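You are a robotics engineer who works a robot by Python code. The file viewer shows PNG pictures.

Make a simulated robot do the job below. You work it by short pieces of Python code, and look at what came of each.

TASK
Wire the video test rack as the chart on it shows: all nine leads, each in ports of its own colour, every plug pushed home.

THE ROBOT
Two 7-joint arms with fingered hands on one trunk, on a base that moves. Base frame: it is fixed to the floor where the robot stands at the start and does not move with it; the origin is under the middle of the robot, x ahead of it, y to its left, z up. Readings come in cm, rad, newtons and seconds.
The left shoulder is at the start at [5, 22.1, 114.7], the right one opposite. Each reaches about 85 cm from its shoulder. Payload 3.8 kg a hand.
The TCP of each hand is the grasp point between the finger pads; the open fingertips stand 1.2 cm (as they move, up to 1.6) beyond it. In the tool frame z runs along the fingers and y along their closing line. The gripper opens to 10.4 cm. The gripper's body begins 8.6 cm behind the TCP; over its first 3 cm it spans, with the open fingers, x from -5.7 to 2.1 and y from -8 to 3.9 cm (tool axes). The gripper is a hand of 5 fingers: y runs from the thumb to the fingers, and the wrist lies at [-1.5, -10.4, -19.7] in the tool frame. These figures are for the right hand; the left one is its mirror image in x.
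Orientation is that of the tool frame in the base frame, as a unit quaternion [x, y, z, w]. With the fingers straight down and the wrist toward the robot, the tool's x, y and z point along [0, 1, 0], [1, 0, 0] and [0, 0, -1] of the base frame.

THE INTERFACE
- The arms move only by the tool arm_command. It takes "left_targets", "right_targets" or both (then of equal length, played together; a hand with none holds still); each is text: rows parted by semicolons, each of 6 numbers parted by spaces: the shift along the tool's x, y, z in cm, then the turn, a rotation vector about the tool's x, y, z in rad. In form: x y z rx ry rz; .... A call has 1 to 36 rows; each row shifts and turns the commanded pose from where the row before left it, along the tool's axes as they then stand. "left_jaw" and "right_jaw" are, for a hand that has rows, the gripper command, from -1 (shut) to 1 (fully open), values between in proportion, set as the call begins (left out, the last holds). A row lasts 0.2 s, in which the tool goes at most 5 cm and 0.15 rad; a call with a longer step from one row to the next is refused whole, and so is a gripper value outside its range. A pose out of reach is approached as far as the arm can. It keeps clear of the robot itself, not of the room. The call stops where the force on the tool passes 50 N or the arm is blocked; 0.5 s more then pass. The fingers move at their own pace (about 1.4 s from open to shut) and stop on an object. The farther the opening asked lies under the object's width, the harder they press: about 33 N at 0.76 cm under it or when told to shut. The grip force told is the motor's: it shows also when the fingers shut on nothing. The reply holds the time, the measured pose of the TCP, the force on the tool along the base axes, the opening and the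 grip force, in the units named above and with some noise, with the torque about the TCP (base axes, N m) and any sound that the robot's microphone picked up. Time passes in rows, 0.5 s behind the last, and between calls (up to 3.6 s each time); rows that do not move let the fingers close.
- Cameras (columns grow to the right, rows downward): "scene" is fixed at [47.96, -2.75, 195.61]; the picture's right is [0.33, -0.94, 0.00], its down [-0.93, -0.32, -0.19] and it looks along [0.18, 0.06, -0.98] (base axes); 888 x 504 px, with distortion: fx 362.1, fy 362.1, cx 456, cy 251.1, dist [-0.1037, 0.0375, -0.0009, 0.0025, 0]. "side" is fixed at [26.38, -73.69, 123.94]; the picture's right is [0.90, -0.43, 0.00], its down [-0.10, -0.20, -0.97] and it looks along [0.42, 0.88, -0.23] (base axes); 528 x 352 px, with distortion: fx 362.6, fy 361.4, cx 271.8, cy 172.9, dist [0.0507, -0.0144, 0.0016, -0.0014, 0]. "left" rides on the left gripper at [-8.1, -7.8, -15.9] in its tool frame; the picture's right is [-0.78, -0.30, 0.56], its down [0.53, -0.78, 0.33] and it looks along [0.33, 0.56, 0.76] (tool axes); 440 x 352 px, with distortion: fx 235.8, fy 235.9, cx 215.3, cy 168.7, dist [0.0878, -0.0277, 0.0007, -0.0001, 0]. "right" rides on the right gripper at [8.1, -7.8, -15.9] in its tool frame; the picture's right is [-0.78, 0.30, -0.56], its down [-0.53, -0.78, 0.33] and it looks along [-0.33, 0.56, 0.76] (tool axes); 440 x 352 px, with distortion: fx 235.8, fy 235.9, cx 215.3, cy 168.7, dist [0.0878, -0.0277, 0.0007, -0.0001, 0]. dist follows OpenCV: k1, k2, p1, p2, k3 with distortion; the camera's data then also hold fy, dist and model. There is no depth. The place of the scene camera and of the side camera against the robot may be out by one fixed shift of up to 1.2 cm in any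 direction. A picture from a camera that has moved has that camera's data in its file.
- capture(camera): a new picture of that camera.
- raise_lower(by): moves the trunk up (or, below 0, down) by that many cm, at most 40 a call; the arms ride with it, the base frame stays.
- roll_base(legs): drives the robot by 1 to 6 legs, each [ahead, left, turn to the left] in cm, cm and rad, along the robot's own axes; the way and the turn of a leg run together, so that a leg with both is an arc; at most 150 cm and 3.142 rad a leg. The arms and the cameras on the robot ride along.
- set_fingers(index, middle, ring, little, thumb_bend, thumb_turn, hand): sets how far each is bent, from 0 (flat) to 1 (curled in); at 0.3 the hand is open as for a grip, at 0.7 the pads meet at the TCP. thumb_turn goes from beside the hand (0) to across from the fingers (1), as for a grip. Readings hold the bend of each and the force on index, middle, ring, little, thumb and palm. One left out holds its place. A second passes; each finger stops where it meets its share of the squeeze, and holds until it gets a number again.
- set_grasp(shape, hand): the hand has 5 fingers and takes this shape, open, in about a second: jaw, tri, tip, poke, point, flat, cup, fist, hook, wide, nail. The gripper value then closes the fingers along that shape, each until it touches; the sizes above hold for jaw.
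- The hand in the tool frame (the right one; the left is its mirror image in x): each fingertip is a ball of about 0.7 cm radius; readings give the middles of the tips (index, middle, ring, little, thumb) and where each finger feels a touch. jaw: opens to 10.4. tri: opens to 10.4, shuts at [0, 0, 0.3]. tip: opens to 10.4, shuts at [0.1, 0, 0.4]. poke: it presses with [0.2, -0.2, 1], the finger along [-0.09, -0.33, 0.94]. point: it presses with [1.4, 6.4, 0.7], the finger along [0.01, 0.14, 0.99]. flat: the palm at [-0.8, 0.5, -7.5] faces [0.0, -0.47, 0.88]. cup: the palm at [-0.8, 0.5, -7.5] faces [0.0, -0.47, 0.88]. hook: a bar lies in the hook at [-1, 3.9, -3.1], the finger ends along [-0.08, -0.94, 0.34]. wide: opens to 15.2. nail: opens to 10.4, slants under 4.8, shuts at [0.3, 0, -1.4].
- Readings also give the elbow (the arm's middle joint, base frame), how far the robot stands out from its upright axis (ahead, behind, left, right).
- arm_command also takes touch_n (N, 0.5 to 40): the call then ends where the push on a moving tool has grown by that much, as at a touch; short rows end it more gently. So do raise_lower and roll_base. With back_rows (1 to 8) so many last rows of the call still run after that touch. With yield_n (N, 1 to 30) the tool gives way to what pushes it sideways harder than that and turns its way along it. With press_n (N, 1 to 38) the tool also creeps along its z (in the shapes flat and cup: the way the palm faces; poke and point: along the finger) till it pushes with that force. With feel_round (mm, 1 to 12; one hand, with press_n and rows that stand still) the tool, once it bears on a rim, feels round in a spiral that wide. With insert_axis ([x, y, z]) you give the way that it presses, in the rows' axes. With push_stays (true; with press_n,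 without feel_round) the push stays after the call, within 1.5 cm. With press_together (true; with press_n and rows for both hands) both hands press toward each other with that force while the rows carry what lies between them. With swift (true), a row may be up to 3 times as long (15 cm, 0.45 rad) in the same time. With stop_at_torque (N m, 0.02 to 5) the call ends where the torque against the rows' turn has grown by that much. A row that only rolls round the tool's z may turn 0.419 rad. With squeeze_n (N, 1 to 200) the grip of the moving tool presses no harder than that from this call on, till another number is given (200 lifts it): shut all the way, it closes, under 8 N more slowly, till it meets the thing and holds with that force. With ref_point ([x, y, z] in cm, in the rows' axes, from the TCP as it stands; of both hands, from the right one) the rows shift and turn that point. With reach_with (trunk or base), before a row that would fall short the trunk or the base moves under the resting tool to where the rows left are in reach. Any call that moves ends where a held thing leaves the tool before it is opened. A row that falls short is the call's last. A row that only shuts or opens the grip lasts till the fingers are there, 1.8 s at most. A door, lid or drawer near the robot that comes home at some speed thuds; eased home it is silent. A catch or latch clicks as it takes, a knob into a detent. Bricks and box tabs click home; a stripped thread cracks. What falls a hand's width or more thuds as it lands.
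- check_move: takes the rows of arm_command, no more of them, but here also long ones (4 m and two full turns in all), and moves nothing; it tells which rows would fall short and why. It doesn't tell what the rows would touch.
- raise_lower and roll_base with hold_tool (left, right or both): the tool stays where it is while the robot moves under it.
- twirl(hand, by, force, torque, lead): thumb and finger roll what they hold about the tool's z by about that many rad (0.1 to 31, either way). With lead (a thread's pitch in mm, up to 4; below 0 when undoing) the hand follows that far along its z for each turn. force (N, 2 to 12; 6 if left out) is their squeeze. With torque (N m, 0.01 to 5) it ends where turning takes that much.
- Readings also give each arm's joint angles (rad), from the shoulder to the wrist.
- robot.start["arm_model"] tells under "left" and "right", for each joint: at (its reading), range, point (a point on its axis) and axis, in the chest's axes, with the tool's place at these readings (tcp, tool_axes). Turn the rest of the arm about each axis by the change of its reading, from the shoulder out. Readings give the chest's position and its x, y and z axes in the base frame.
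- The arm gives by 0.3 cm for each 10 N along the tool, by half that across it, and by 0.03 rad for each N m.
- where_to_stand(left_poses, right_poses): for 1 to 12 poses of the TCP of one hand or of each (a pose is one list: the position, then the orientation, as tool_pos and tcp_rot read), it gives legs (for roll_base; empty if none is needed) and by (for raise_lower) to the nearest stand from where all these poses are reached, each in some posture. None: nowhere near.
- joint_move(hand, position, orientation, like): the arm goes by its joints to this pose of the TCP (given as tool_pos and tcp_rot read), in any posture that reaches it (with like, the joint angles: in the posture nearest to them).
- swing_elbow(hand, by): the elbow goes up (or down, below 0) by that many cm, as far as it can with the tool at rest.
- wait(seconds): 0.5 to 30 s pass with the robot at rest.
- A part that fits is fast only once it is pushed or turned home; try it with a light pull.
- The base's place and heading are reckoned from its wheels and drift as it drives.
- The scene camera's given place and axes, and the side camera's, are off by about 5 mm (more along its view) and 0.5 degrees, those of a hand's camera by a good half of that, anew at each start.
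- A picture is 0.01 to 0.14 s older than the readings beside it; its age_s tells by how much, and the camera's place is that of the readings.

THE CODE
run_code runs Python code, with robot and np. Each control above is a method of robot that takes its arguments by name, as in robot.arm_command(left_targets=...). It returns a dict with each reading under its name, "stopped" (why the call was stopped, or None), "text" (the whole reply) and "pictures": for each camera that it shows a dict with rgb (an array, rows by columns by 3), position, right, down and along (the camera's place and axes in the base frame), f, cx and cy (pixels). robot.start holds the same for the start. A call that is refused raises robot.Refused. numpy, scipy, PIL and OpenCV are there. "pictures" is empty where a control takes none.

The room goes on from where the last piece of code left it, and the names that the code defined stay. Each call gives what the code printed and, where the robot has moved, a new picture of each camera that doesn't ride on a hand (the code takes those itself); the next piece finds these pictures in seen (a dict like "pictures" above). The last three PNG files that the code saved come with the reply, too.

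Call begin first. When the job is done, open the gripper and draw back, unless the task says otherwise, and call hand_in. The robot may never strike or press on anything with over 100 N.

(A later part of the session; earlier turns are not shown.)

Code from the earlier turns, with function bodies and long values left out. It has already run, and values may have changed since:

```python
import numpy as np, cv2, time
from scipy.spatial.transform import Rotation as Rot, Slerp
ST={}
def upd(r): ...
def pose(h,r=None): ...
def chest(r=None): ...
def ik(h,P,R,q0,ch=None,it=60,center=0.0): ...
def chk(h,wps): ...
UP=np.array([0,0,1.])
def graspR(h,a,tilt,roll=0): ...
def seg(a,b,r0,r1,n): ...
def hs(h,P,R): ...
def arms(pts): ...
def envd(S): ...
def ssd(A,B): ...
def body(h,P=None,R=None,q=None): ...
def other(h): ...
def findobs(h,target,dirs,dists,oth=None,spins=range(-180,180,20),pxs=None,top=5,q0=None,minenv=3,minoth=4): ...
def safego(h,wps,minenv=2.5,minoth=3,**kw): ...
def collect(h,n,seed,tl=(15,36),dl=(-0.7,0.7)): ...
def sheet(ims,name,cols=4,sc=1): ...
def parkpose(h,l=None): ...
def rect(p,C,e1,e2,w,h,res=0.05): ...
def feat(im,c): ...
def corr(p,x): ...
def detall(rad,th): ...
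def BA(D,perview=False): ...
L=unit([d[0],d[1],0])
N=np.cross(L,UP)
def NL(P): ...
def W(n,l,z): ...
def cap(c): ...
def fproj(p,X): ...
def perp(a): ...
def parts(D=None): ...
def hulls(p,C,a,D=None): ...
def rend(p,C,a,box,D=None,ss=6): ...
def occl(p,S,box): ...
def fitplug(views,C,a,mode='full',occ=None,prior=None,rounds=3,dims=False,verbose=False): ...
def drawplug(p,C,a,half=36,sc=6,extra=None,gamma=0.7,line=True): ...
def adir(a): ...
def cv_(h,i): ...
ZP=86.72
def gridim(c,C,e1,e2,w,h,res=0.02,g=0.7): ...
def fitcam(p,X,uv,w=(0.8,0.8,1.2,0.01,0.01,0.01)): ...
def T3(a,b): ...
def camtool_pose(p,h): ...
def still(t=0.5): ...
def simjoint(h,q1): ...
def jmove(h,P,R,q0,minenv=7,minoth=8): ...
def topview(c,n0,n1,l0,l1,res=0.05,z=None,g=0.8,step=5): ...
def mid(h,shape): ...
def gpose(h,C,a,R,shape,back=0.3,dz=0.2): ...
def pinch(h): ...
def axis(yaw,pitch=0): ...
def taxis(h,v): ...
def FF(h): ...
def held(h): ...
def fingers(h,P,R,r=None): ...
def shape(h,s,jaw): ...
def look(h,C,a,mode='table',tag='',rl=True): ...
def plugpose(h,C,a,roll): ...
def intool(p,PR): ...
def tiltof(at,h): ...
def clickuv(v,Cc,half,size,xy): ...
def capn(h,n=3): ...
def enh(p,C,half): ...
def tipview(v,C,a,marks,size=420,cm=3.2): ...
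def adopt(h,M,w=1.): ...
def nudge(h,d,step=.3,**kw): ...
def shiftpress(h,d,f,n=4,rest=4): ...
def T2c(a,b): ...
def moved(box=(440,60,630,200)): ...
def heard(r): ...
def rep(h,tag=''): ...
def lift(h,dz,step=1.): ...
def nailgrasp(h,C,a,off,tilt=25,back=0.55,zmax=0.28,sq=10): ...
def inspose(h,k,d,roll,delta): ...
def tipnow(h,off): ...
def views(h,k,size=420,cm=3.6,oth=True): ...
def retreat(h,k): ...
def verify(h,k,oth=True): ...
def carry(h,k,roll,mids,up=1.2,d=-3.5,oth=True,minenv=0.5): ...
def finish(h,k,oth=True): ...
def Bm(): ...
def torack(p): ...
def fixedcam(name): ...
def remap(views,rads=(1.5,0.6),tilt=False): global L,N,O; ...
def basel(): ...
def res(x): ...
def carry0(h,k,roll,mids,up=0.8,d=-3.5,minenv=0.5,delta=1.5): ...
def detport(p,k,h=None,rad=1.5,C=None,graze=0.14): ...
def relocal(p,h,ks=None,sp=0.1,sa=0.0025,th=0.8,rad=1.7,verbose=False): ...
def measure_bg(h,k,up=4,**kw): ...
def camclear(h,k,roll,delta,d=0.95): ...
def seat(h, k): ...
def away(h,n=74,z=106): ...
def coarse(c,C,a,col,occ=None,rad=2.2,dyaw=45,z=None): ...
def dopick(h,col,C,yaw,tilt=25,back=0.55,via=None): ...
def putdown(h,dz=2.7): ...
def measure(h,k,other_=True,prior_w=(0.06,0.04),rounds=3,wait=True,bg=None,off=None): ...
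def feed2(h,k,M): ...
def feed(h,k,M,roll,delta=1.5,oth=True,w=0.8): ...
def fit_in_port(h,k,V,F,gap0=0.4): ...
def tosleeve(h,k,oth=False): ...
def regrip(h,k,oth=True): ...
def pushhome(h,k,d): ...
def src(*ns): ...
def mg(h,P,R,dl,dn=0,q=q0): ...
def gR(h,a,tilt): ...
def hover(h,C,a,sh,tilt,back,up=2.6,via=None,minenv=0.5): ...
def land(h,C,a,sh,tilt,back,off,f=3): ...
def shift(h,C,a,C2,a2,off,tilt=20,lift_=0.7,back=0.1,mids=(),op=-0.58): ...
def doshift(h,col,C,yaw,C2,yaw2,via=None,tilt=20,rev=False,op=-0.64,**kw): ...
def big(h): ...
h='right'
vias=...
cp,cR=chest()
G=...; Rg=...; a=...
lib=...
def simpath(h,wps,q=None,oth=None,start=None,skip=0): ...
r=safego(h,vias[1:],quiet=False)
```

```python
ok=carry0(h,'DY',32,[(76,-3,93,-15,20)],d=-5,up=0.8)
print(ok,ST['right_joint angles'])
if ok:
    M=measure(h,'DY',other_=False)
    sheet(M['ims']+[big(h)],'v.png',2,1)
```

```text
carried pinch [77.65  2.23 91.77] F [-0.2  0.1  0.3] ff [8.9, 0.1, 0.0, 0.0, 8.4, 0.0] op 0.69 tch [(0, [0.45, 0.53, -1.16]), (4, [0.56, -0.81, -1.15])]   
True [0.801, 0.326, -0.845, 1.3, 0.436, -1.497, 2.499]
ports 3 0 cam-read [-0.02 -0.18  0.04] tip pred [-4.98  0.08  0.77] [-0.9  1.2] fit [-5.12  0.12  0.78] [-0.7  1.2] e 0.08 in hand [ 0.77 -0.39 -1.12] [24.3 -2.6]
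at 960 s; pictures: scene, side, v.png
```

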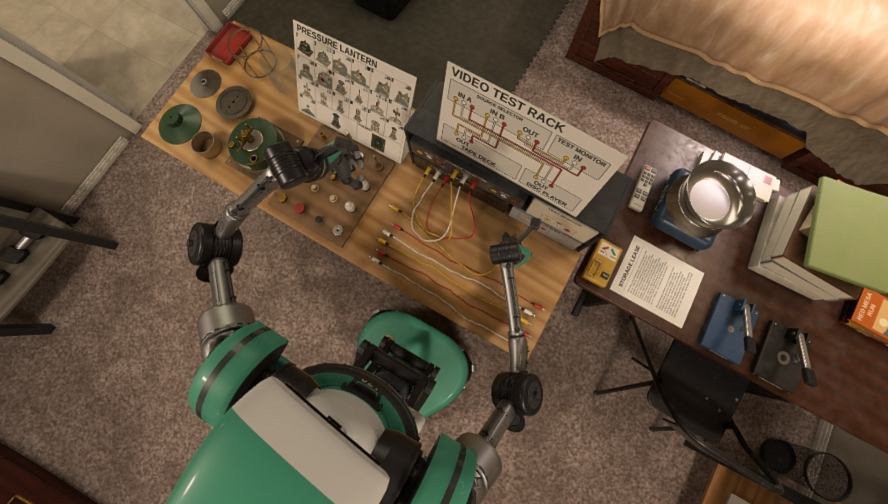

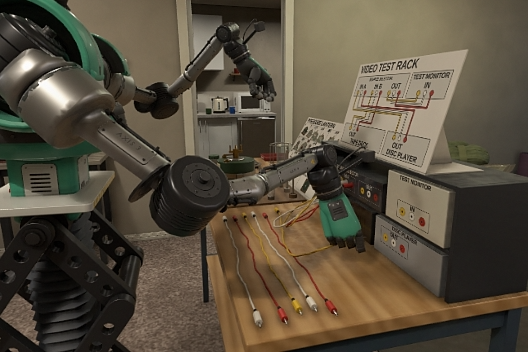

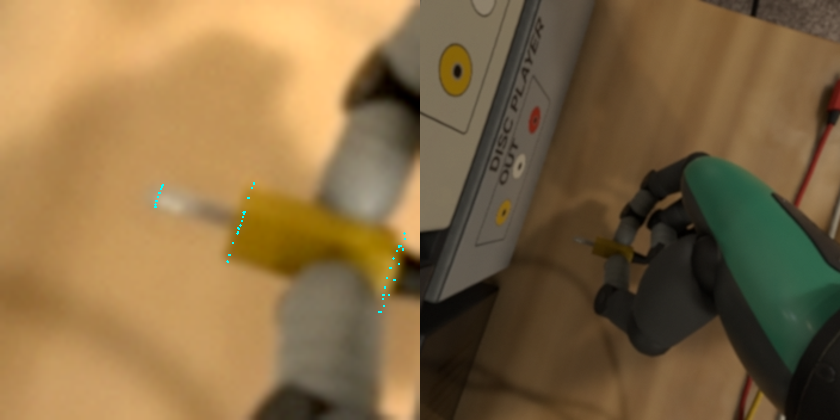

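```python
ok,ims=feed(h,'DY',M,32,w=0.6,oth=False)
print(ok)
if ok: ims+=finish(h,'DY',oth=False)
sheet(ims+[big(h)],'v.png',4,1)
```

```text
delta 1.5 0.87
ports 4 0 cam-read [-0.07 -0.03  0.08] tip pred [-1.99  0.02 -0.03] [-0.7  1.1] fit [-2.03  0.04 -0.03] [-0.5  1.2] e 0.07 in hand [ 0.78 -0.38 -1.11] [24.4 -2.8]
fed [0.31 0.01 0.12] pinch [83.01  2.14 91.  ] F [-1.4 -0.5 -0.1] ff [8.8, 0.1, 0.0, 0.0, 8.6, 0.0] op 0.69 tch [(0, [0.57, 0.49, -1.09]), (4, [0.48, -0.79, -1.24])]  STOP stopped in row 17 (right hand): the force on the tool changed by as much as 
seat [ 0.85 -0.03  0.14] pinch [83.47  2.03 90.99] F [-6.5  0.4  0.7] ff [9.6, 0.2, 0.0, 0.0, 10.3, 0.1] op 0.71 tch [(0, [0.49, 0.46, -1.14]), (4, [0.36, -0.68, -1.24])]   
True
DY gap 0.60 [0.4 1.6] side [ 0.04 -0.04] e 0.10
ports 2 to sleeve [ 0.25  0.35 -0.2 ] along u -0.35
shut pinch [82.18  2.29 90.88] F [-0.5 -0.1 -0.2] ff [3.7, 0.0, 0.1, 0.0, 2.7, 0.0] op 0.44 tch [(0, [0.61, 0.35, -1.37]), (4, [0.43, -0.66, -1.53])]   
touch beyond the tips 0.11
press14 pinch [82.44  2.15 90.58] F [-8.1 -0.7 -0. ] ff [12.6, 0.0, 0.0, 0.0, 7.5, 0.0] op 0.39 tch [(0, [0.68, 0.37, -1.39]), (4, [0.48, -0.64, -1.39])]   
press19 pinch [82.98  2.26 90.61] F [-12.6  -0.9   0.1] ff [15.1, 0.1, 0.0, 0.1, 10.0, 0.1] op 0.43 tch [(0, [0.71, 0.51, -1.4]), (4, [0.48, -0.61, -1.44])]   HEARD snap
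SNAP
right at [ 79.92 -12.17  92.15] err [ 0.56 -0.16  0.16] ang 0.009 F [0.5, 0.0, 0.5] q [ 0.88  0.27 -0.78  1.15  0.43 -1.48  2.39]
DY gap 0.08 [-0.4  1.4] side [ 0.03 -0.03] e 0.08
at 988 s; pictures: scene, side, v.png
```

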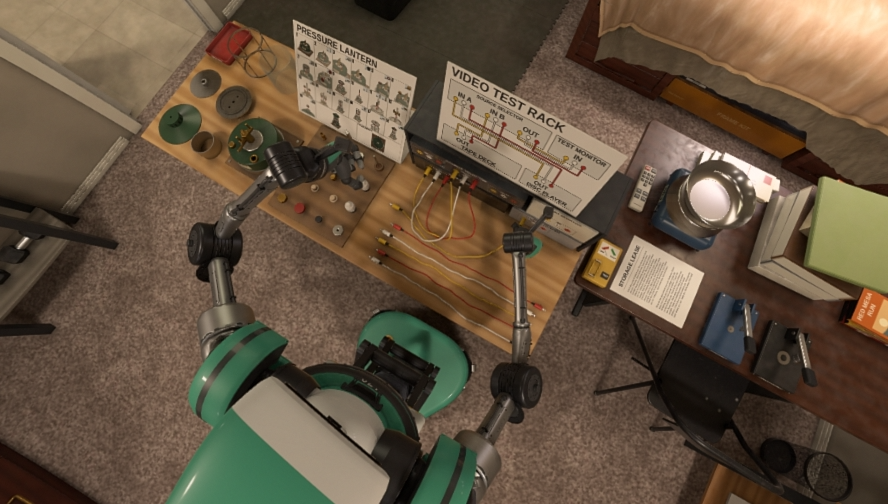

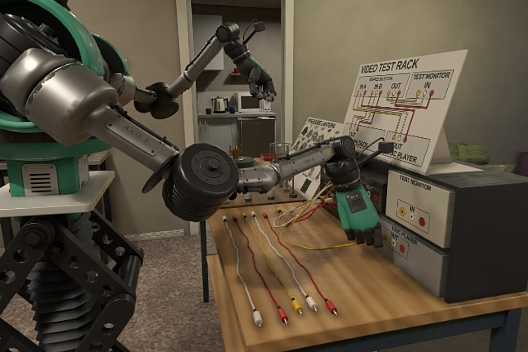

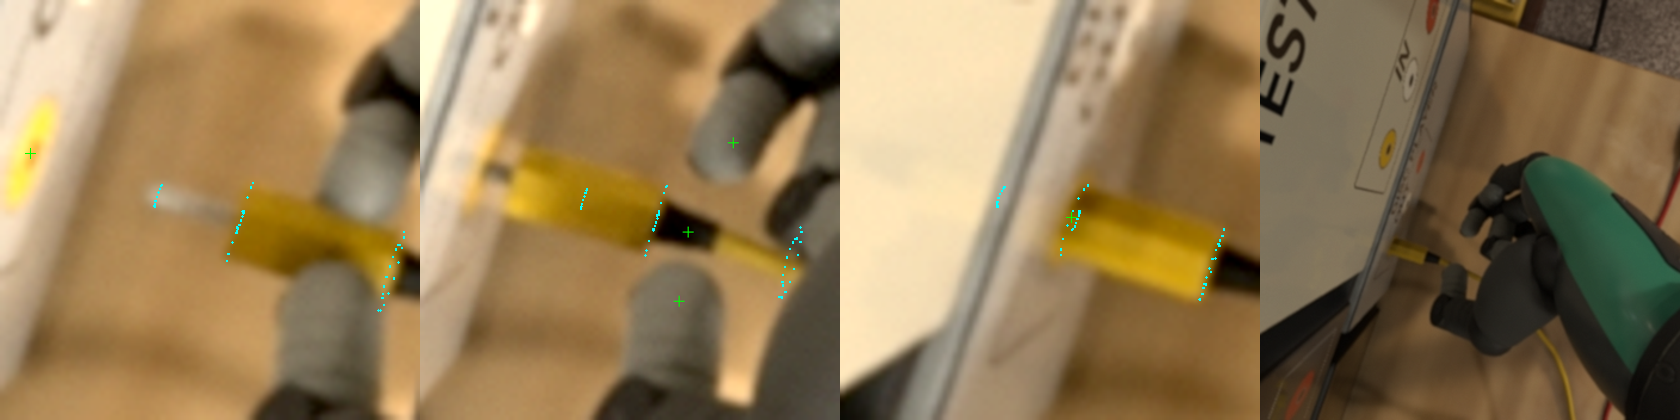

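```python
P,R=pose(h)
r=safego(h,[(P-N*3+UP*3-L*2,R),(W(70,-8,98),graspR(h,axis(40),20,10))],quiet=True,minenv=0.3)
ok,ims=doshift(h,'W',(61.6,-12.1),-90,(73.8,-6),-15,via=(W(63,-11,95),graspR(h,axis(88),10,0)),tilt=8,rev=True,op=-0.67,lift_=2.0,mids=[(68,-10.5,-55,2.0)])
print(ok)
sheet(ims+[big(h)],'v.png',3,1)
sc=fixedcam('scene')
topview(sc,45,92,-22,48,0.06).save('top.png')
```

```text
{'e': 0.0, 'm': 0.43, 'env': (1.8, 'table', 43), 'oth': 39.2, 'q': array([ 1.02,  0.48, -0.95,  0.72,  1.67, -1.3 , -1.29])}
hover ports 0 score 0.93 plug [ 61.57 -12.25  86.72] yaw -90 e 0.09 moved 0.2
landed pinch [ 61.38 -12.23  86.93] F [ 0.1 -0.3  0.6] ff [1.7, 0.0, 0.0, 0.0, 1.8, 0.0] op 1.66 tch [(0, [0.03, 1.6, 1.2]), (4, [-0.59, -1.83, 1.02])]   
moved pinch [73.5  -6.01 86.77] F [0.1 0.1 1.7] ff [6.1, 0.1, 0.1, 0.1, 4.4, 0.0] op 0.86 tch [(0, [-0.05, 0.68, 0.71]), (4, [0.02, -0.65, 0.39])]   
True
at 1011 s; pictures: scene, side, v.png, top.png
```

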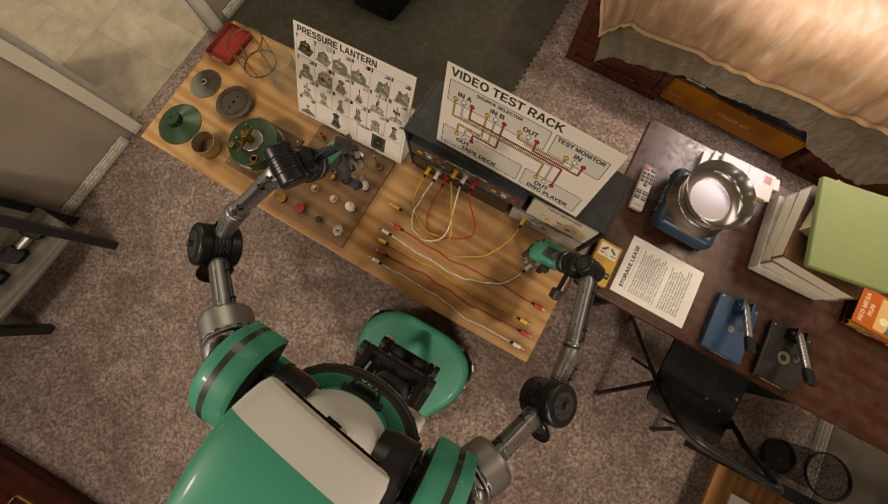

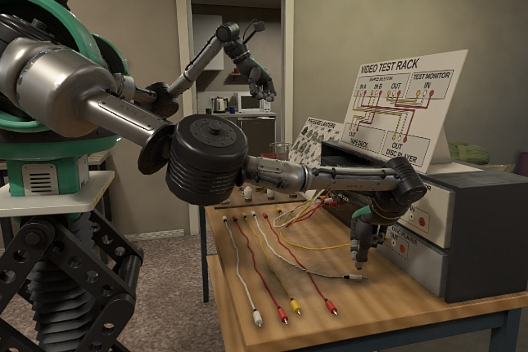

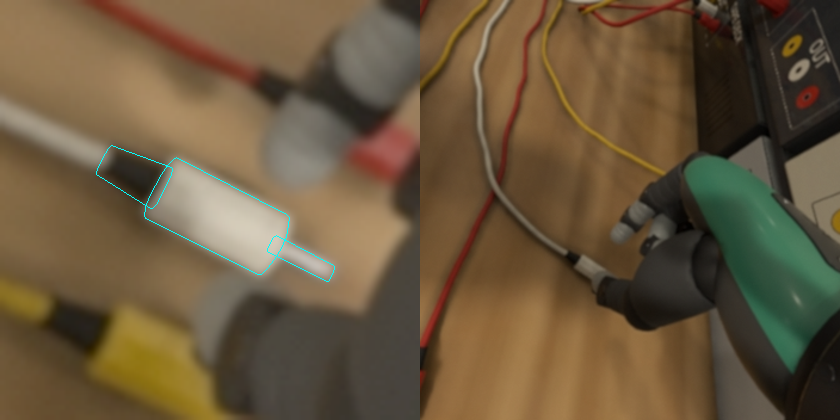

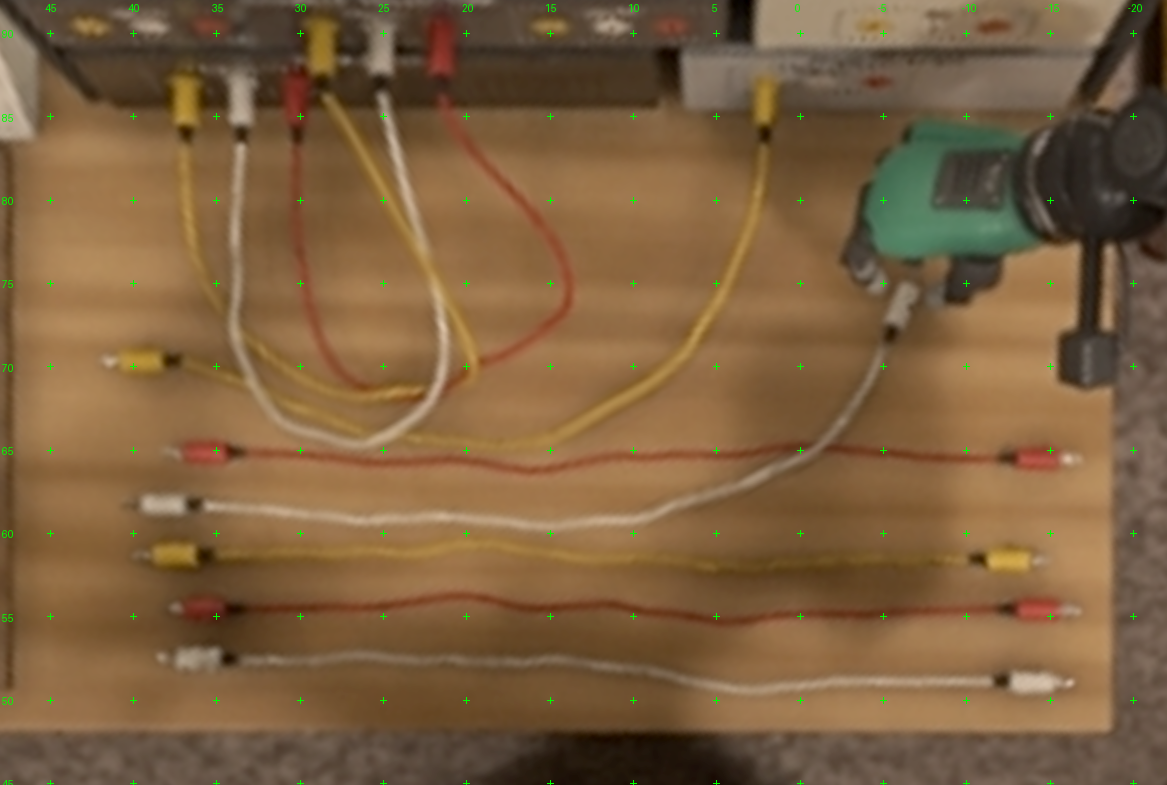

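```python
r=safego(h,vias,quiet=True)
if r:
    ok,ims=dopick(h,'W',(73.7,-6.1),-22,tilt=26,back=0.55)
    print(ok)
    if ok:
        ok=carry0(h,'DW',32,[(75.5,-4,93,-10,20)],d=-5,up=0.8)
        if ok: M=measure(h,'DW',other_=False);ims+=M['ims']
    sheet(ims+[big(h)],'v.png',4,1)
```

```text
hover ports 0 score 0.40 plug [73.74 -5.76 86.72] yaw -22 e 0.06 moved 0.3
unsure
False
at 1023 s; pictures: scene, side, v.png
```

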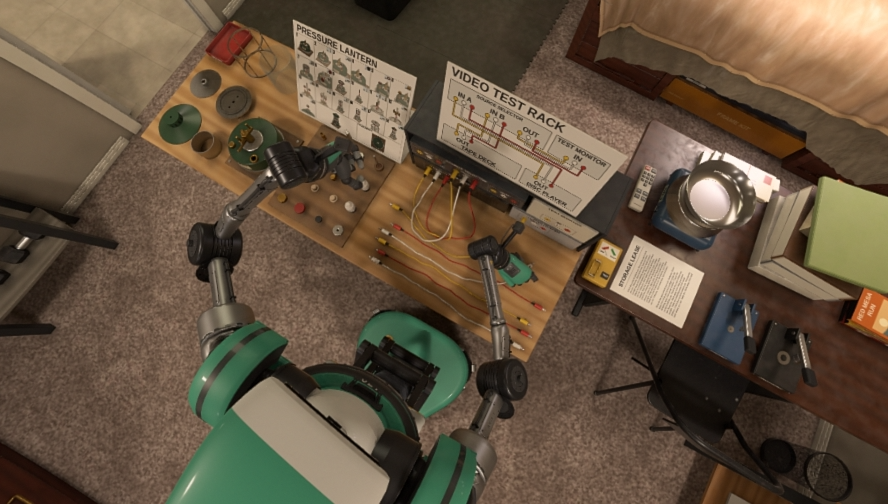

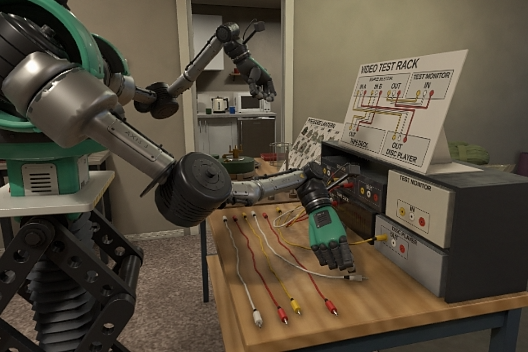

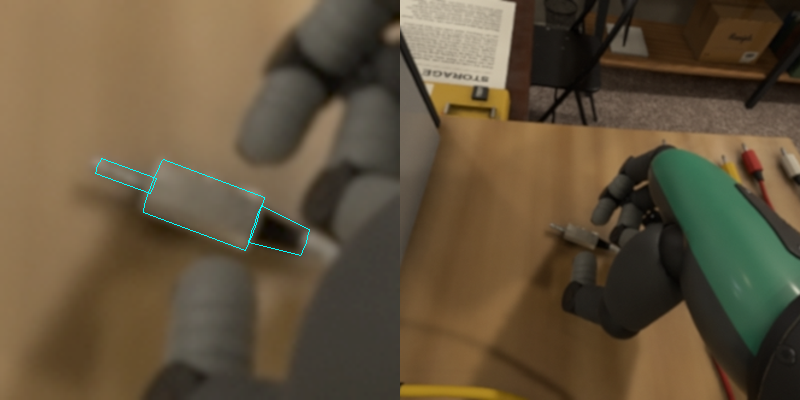

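```python
s=open('/workdir/lib23.py').read()
hv=s[s.index('def hover'):s.index('def land')].replace("if sc<0.55 or","if (sc<0.55 and not(sc>0.3 and e<0.15)) or")
exec(hv);open('/workdir/lib25.py','w').write(hv)
ok,ims=dopick(h,'W',(73.74,-5.76),-22,tilt=26,back=0.55)
print(ok)
if ok:
    ok=carry0(h,'DW',32,[(75.5,-4,93,-10,20)],d=-5,up=0.8)
    if ok: M=measure(h,'DW',other_=False);ims+=M['ims']
sheet(ims+[big(h)],'v.png',4,1)
```

```text
hover ports 1 score 0.52 plug [73.6  -6.   86.72] yaw -23 e 0.05 moved 0.3
landed pinch [73.35 -5.83 86.86] F [-0.   0.1  1.1] ff [2.5, 0.1, 0.0, 0.0, 1.3, 0.0] op 2.17 tch [(0, [-0.2, 1.99, -0.77]), (4, [-0.2, -2.1, -0.85])]   
held ports 0 cam-read [-0.06  0.32  0.01] plug [73.93 -5.59 86.72] [-18.28   0.  ] e 0.118
in hand [ 0.82 -0.18 -1.03] [24.1 -4.1] pinch [ 0.35 -0.14 -1.46]
lifted pinch [73.28 -5.52 89.26] F [0.5 0.4 0. ] ff [7.6, 0.1, 0.0, 0.0, 7.5, 0.0] op 0.7 tch [(0, [0.37, 0.51, -1.3]), (4, [0.32, -0.73, -1.46])]   
True
carried pinch [77.31 -0.93 92.07] F [ 0.4 -0.2 -0.7] ff [7.5, 0.0, 0.0, 0.1, 7.5, 0.0] op 0.7 tch [(0, [0.36, 0.5, -1.31]), (4, [0.28, -0.75, -1.47])]   
ports 2 0 cam-read [ 0.01 -0.02 -0.03] tip pred [-5.13  0.1   0.94] [-0.7  1.2] fit [-5.19  0.13  0.95] [-2.9  0.9] e 0.04 in hand [ 0.74 -0.3  -1.01] [23.2 -2.1]
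at 1039 s; pictures: scene, side, v.png
```

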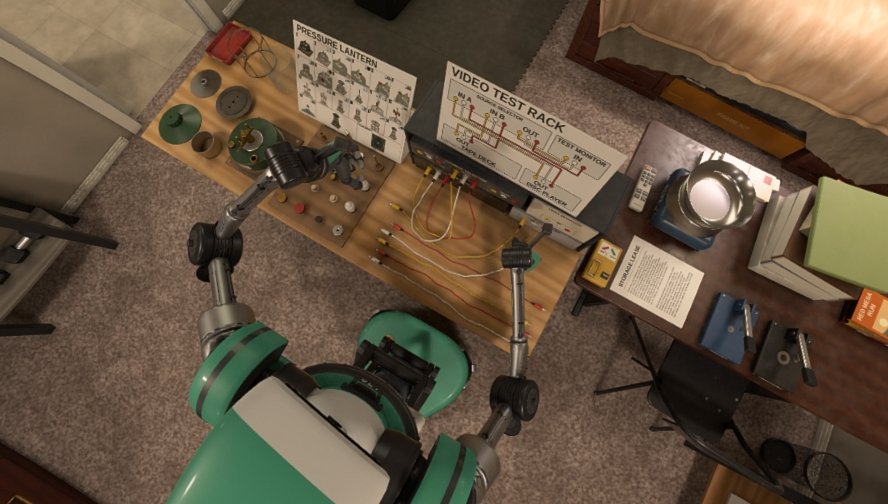

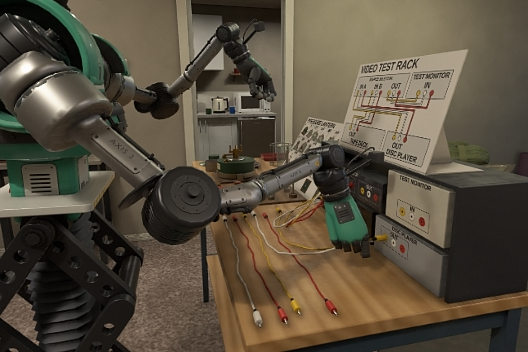

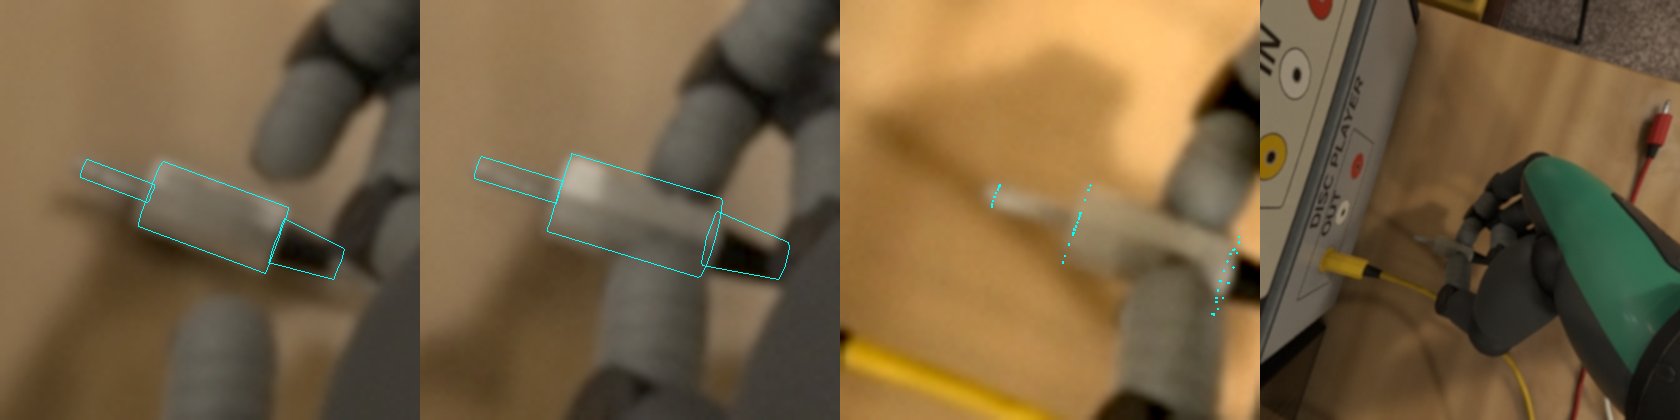

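```python
ok,ims=feed(h,'DW',M,32,w=0.6,oth=False)
print(ok)
if ok: ims+=finish(h,'DW',oth=False)
sheet(ims+[big(h)],'v.png',4,1)
```

```text
delta 1.5 0.64
ports 3 0 cam-read [-0.09 -0.12  0.16] tip pred [-1.92  0.01  0.06] [-0.2  1.2] fit [-1.95 -0.02  0.06] [-1.7  1. ] e 0.04 in hand [ 0.74 -0.28 -1.02] [23.  -1.6]
fed [0.31 0.11 0.06] pinch [82.91 -0.82 90.98] F [-2.2  0.  -0.3] ff [7.8, 0.1, 0.0, 0.0, 7.7, 0.0] op 0.7 tch [(0, [0.28, 0.5, -1.28]), (4, [0.36, -0.7, -1.36])]  STOP stopped in row 18 (right hand): the force on the tool changed by as much as 
seat [ 0.9  -0.16  0.16] pinch [83.37 -1.1  91.03] F [-7.1  0.3  0. ] ff [8.3, 0.0, 0.0, 0.1, 8.8, 0.1] op 0.69 tch [(0, [0.35, 0.46, -1.3]), (4, [0.27, -0.71, -1.31])]   
True
DW gap 0.52 [-1.   1.4] side [-0.   -0.04] e 0.07
ports 2 to sleeve [0.2  0.23 0.02] along u -0.11
shut pinch [82.11 -0.99 90.9 ] F [-0.5 -0.2 -0.2] ff [5.0, 0.0, 0.0, 0.0, 3.8, 0.0] op 0.25 tch [(0, [0.5, 0.2, -1.04]), (4, [0.63, -0.55, -1.15])]   
touch beyond the tips 0.35
press14 pinch [82.36 -0.92 90.94] F [-8.2 -0.8 -0.1] ff [14.5, 0.0, 0.0, 0.1, 8.3, 0.0] op 0.25 tch [(0, [0.64, 0.37, -1.25]), (4, [0.54, -0.61, -1.1])]   
press19 pinch [82.7  -0.92 90.72] F [-12.3  -0.6   0.1] ff [17.8, 0.0, 0.1, 0.1, 8.8, 0.0] op 0.29 tch [(0, [0.6, 0.44, -1.16]), (4, [0.51, -0.55, -1.1])]   HEARD snap
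SNAP
right at [ 79.32 -15.16  92.44] err [0.53 0.14 0.36] ang 0.003 F [-0.3, 0.1, 0.0] q [ 0.83  0.29 -0.66  1.18  0.39 -1.5   2.3 ]
DW gap 0.11 [-1.   1.3] side [ 0.1  -0.02] e 0.05
at 1069 s; pictures: scene, side, v.png
```

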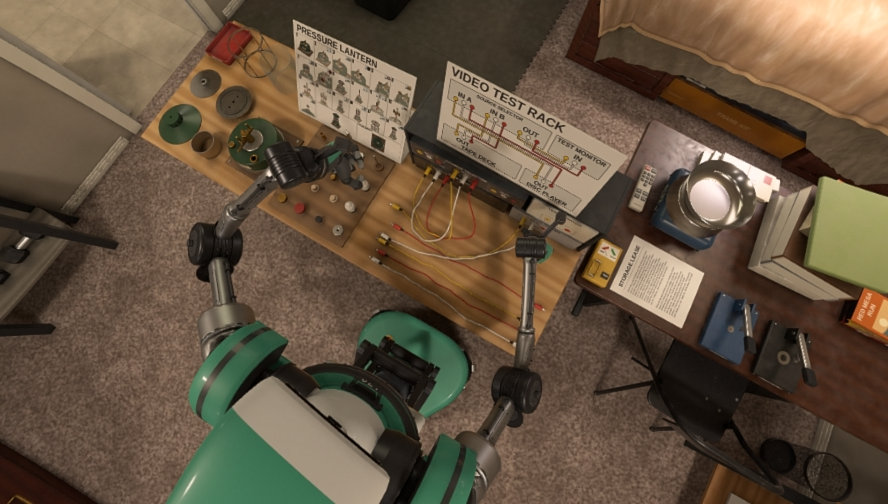

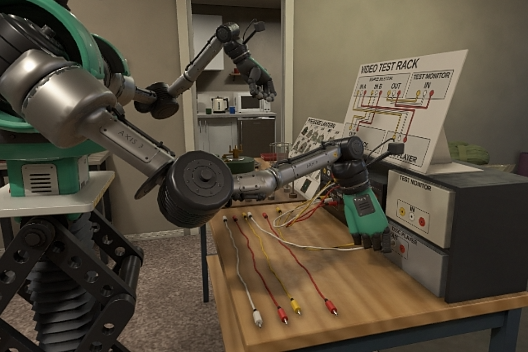

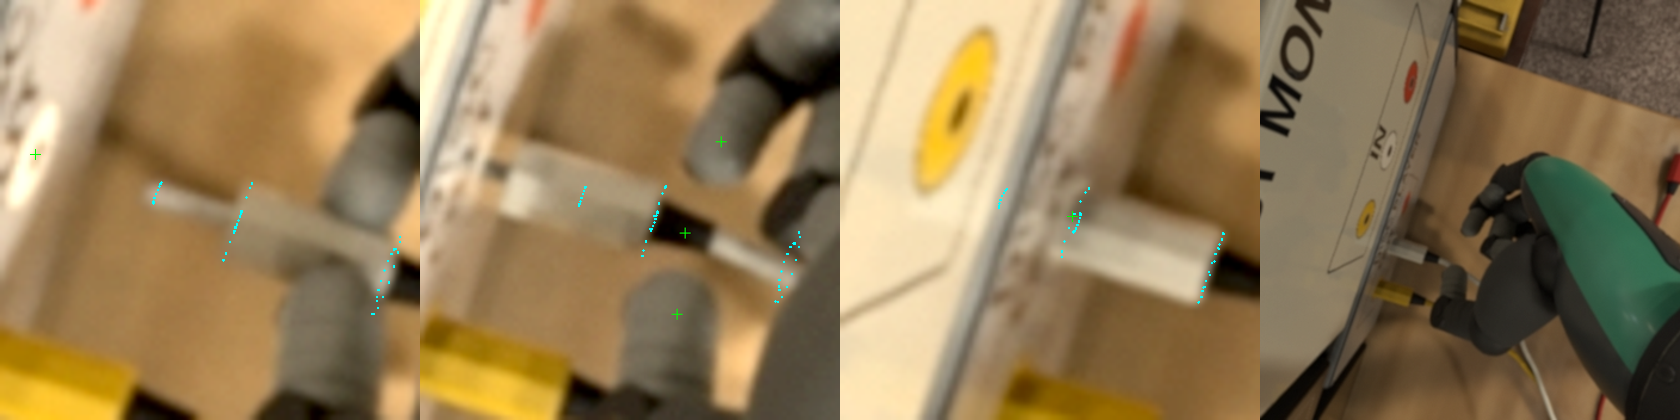

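```python
P,R=pose(h)
r=safego(h,[(P-N*3+UP*3-L*2,R),(W(70,-10,98),graspR(h,axis(40),20,10))],quiet=True,minenv=0.3)
ok,ims=doshift(h,'R',(64.4,-14.3),-90,(73.8,-9),-12,via=(W(65,-13,95),graspR(h,axis(88),10,0)),tilt=8,rev=True,op=-0.64,lift_=1.0,mids=[(69.5,-12.5,-55,1.0)])
print(ok)
sheet(ims+[big(h)],'v.png',3,1)
sc=fixedcam('scene')
topview(sc,45,92,-22,48,0.06).save('top.png')
```

```text
{'e': 0.0, 'm': 0.52, 'env': (1.8, 'table', 43), 'oth': 41.1, 'q': array([ 1.05,  0.44, -0.9 ,  0.57,  1.64, -1.39, -1.44])}
hover ports 0 score 1.04 plug [ 64.52 -14.21  86.72] yaw -90 e 0.11 moved 0.1
landed pinch [ 64.36 -14.09  86.79] F [-0.1  0.   1.1] ff [0.1, 0.1, 0.0, 0.1, 4.2, 0.0] op 1.71 tch [(4, [-0.64, -1.93, 1.22])]   
moved pinch [73.48 -9.36 86.93] F [-1.2 -0.5 -0.6] ff [4.0, 0.0, 0.1, 0.0, 4.1, 0.0] op 0.59 tch [(0, [0.12, 0.56, 0.45]), (4, [-0.01, -0.66, 0.54])]   
True
at 1092 s; pictures: scene, side, v.png, top.png
```

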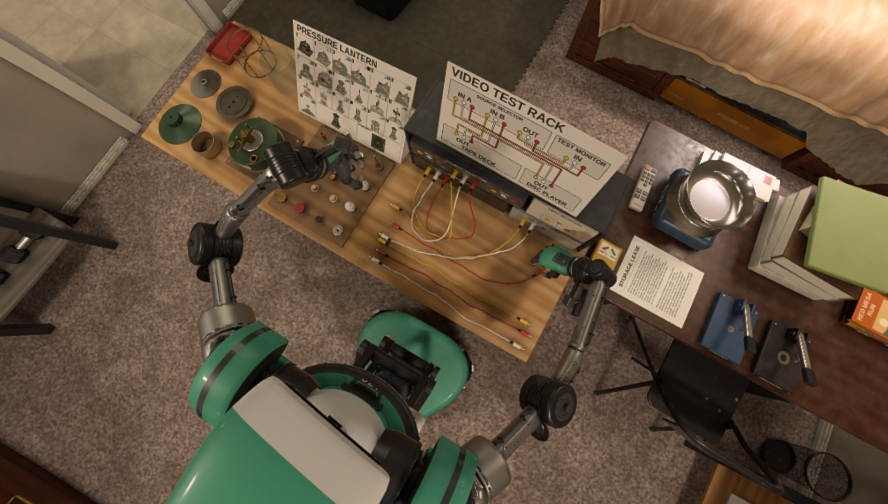

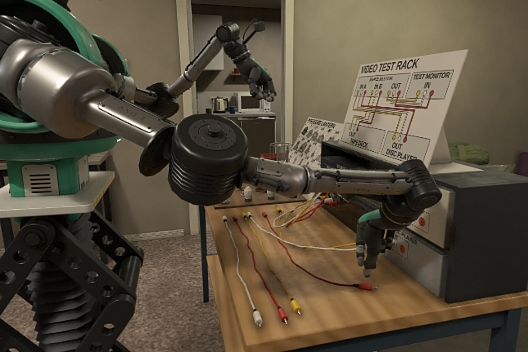

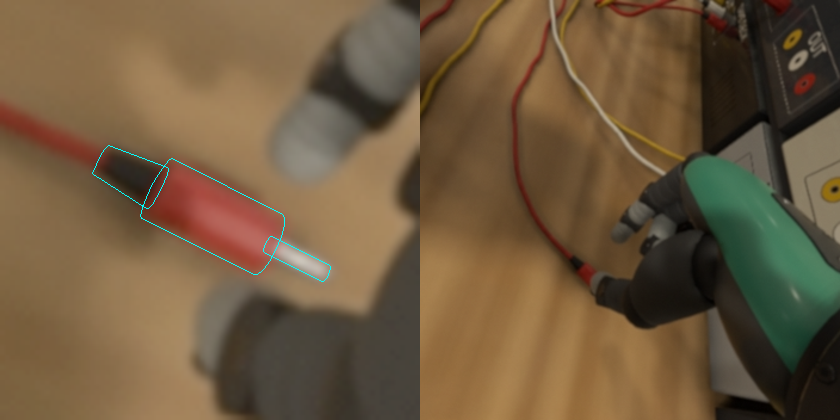

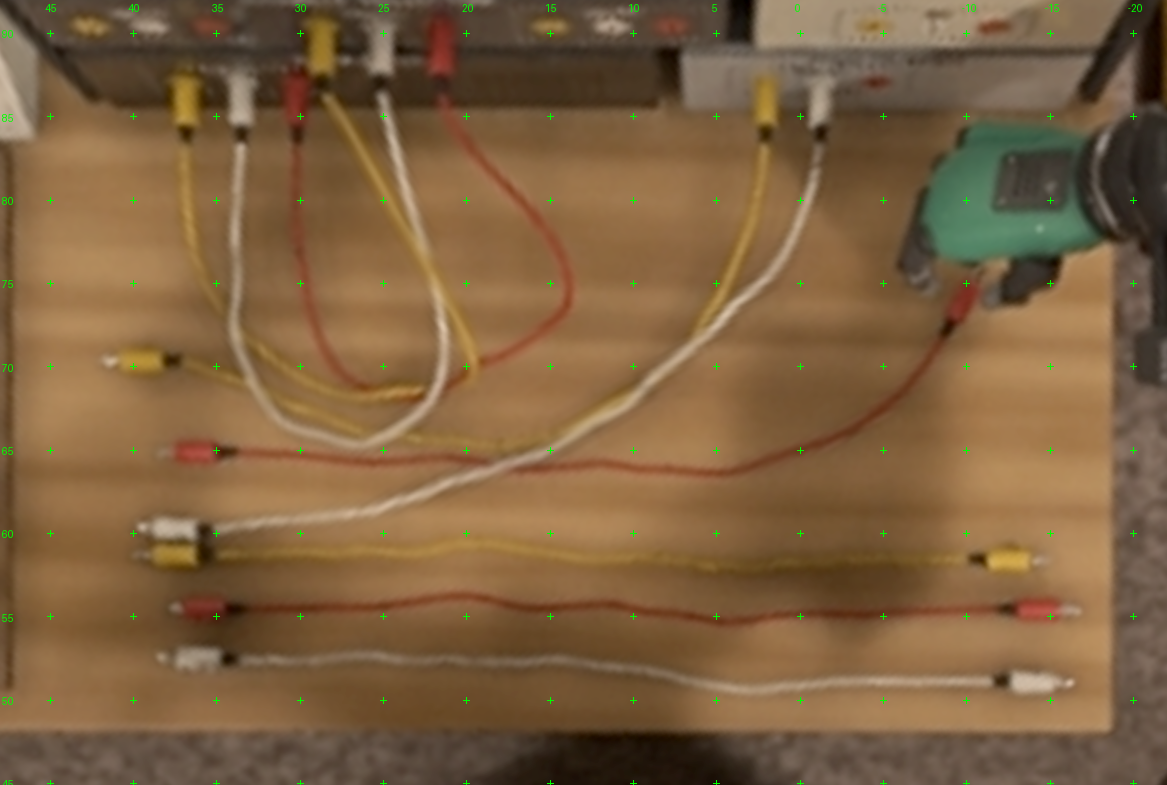

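```python
v2=[(p-L*2,R) for p,R in vias]
r=safego(h,v2,quiet=True)
if r:
    ok,ims=dopick(h,'R',(73.8,-9.7),-32,tilt=26,back=0.55)
    print(ok)
    if ok:
        ok=carry0(h,'DR',32,[(75.5,-7,93,-10,20)],d=-5,up=0.8)
        if ok: M=measure(h,'DR',other_=False);ims+=M['ims']
    sheet(ims+[big(h)],'v.png',4,1)
```

```text
hover ports 0 score 1.01 plug [73.87 -9.28 86.72] yaw -32 e 0.11 moved 0.4
landed pinch [73.36 -9.18 86.67] F [0.2 0.  1.6] ff [1.7, 0.0, 0.0, 0.1, 2.1, 0.1] op 2.16 tch [(0, [-0.26, 2.08, -0.78]), (4, [-0.14, -2.06, -0.75])]   
held ports 0 cam-read [0.02 0.35 0.15] plug [74.42 -9.31 86.72] [-25.53   0.  ] e 0.111
in hand [ 1.23 -0.17 -0.87] [24.4 -5.6] pinch [ 0.36 -0.2  -1.54]
lifted pinch [73.54 -9.02 89.34] F [-0.  -0.3  0.1] ff [8.1, 0.0, 0.0, 0.1, 8.0, 0.0] op 0.7 tch [(0, [0.29, 0.51, -1.4]), (4, [0.19, -0.68, -1.48])]   
True
carried pinch [77.   -4.11 92.07] F [ 0.9 -0.4 -0.5] ff [7.6, 0.0, 0.1, 0.1, 7.5, 0.0] op 0.67 tch [(0, [0.32, 0.52, -1.23]), (4, [0.2, -0.73, -1.31])]   
ports 2 0 cam-read [-0.16 -0.    0.12] tip pred [-5.23  0.02  1.01] [-0.6  1.3] fit [-5.21 -0.02  1.  ] [-5.2  0.7] e 0.04 in hand [ 1.2  -0.32 -0.81] [22.5 -1.4]
at 1117 s; pictures: scene, side, v.png
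```

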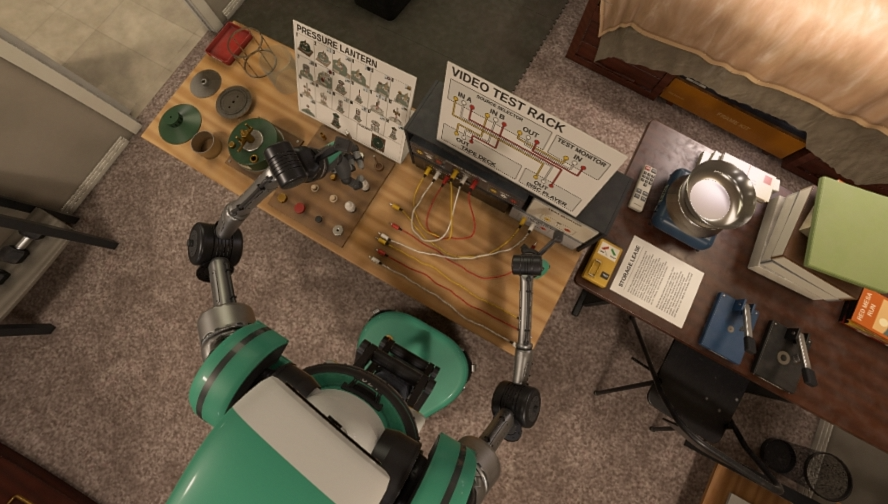

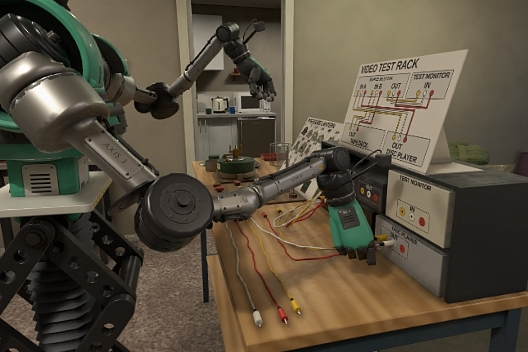

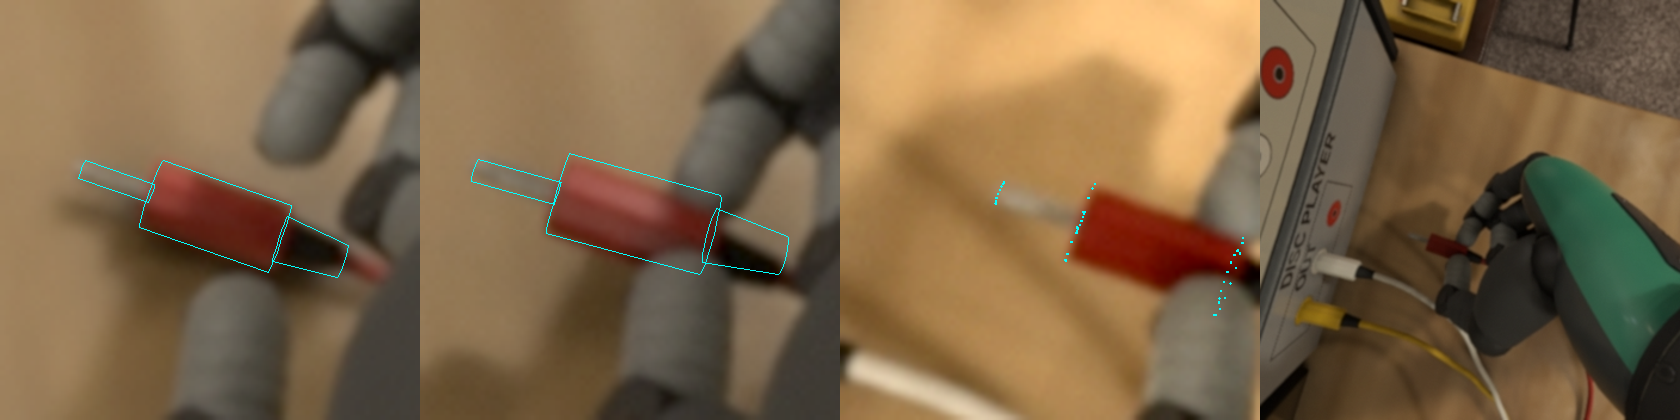

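```python
ok,ims=feed(h,'DR',M,32,w=0.85,oth=False)
print(ok)
if ok: ims+=finish(h,'DR',oth=False)
sheet(ims+[big(h)],'v.png',4,1)
```

```text
delta 1.5 0.91
ports 3 0 cam-read [-0.18 -0.29  0.07] tip pred [-1.94 -0.16 -0.08] [-0.5  1.5] fit [-1.92 -0.18 -0.08] [-1.1  1.4] e 0.05 in hand [ 1.22 -0.31 -0.81] [22.6 -1.5]
fed [ 0.28 -0.2  -0.03] pinch [82.43 -4.26 90.96] F [-1.3  0.8  0.1] ff [7.7, 0.0, 0.0, 0.0, 8.1, 0.0] op 0.67 tch [(0, [0.32, 0.43, -1.33]), (4, [0.23, -0.68, -1.42])]  STOP stopped in row 18 (right hand): the force on the tool changed by as much as 
seat [ 0.94 -0.22 -0.05] pinch [83.1  -4.28 90.94] F [-7.  -0.2  0.1] ff [9.0, 0.0, 0.0, 0.0, 8.4, 0.1] op 0.67 tch [(0, [0.26, 0.43, -1.33]), (4, [0.25, -0.7, -1.44])]   
True
DR gap 0.57 [-2.2  1.2] side [ 0.05 -0.04] e 0.08
ports 2 to sleeve [ 0.05  0.4  -0.07] along u -0.26
shut pinch [82.07 -3.87 90.83] F [-0.5 -0.8 -0.1] ff [10.0, 0.0, 0.0, 0.1, 7.0, 0.0] op 0.26 tch [(0, [0.46, 0.34, -1.43]), (4, [0.39, -0.48, -1.52])]   
touch beyond the tips 0.00
press14 pinch [82.29 -3.91 90.9 ] F [-9.  -1.9  0.2] ff [15.3, 0.0, 0.0, 0.0, 7.5, 0.0] op 0.27 tch [(0, [0.64, 0.39, -1.42]), (4, [0.31, -0.53, -1.61])]   
press19 pinch [82.75 -3.94 90.74] F [-13.2  -2.2  -0.1] ff [17.7, 0.0, 0.0, 0.0, 7.5, 0.0] op 0.31 tch [(0, [0.55, 0.39, -1.4]), (4, [0.29, -0.48, -1.47])]   HEARD snap
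SNAP
right at [ 78.82 -18.3   92.39] err [0.6  0.04 0.33] ang 0.009 F [0.5, -0.4, 0.0] q [ 0.78  0.32 -0.57  1.2   0.36 -1.5   2.2 ]
DR gap 0.08 [-0.8  1.3] side [ 0.02 -0.03] e 0.08
at 1147 s; pictures: scene, side, v.png
```

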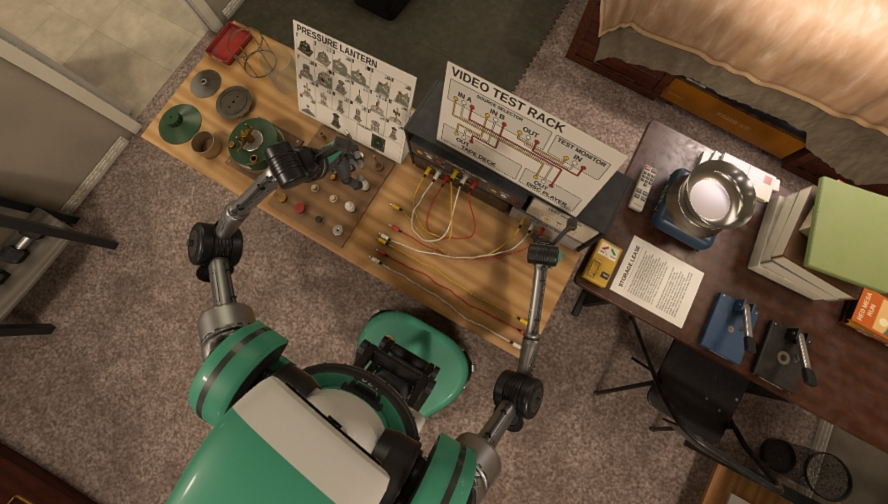

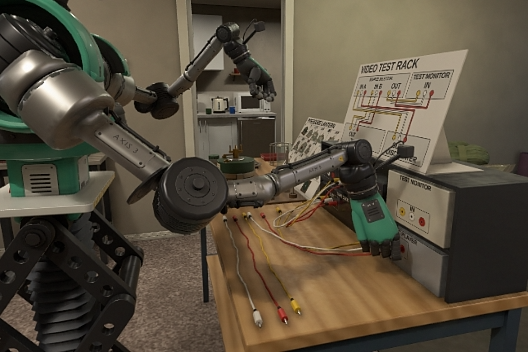

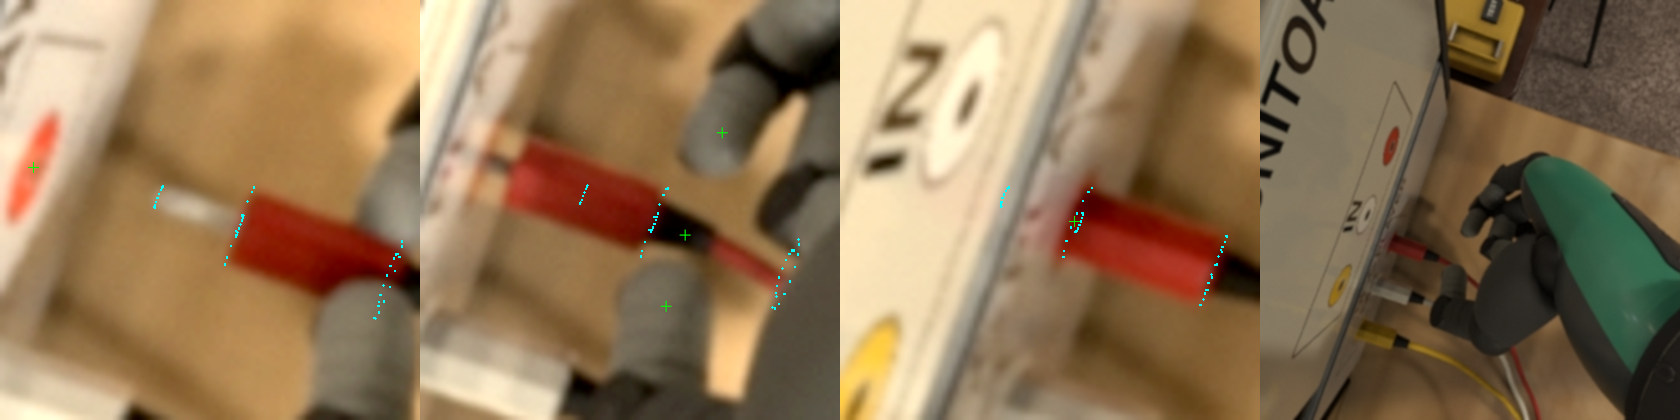

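```python
P,R=pose(h)
r=safego(h,[(P-N*3+UP*3-L*2,R),(W(68,-12,106),graspR(h,axis(45),20,10))],quiet=True,minenv=0.3)
h='left'
r=safego(h,[(W(63,44,104),graspR(h,axis(-80),15,0))],quiet=False);still()
c=capn(h,3);c,n=relocal(c,h);print(n)
topview(c,48,84,5,48,0.04).save('v.png')
sc=fixedcam('scene')
topview(sc,45,92,-22,48,0.06).save('top.png')
```

```text
left at [ 68.94  32.78 103.86] err [ 0.28 -0.05 -0.14] ang 0.005 F [-0.4, 1.2, -0.1] q [ 0.27  1.49 -0.4   2.17  1.03 -0.9   1.06]
3
at 1152 s; pictures: scene, side, v.png, top.png
```

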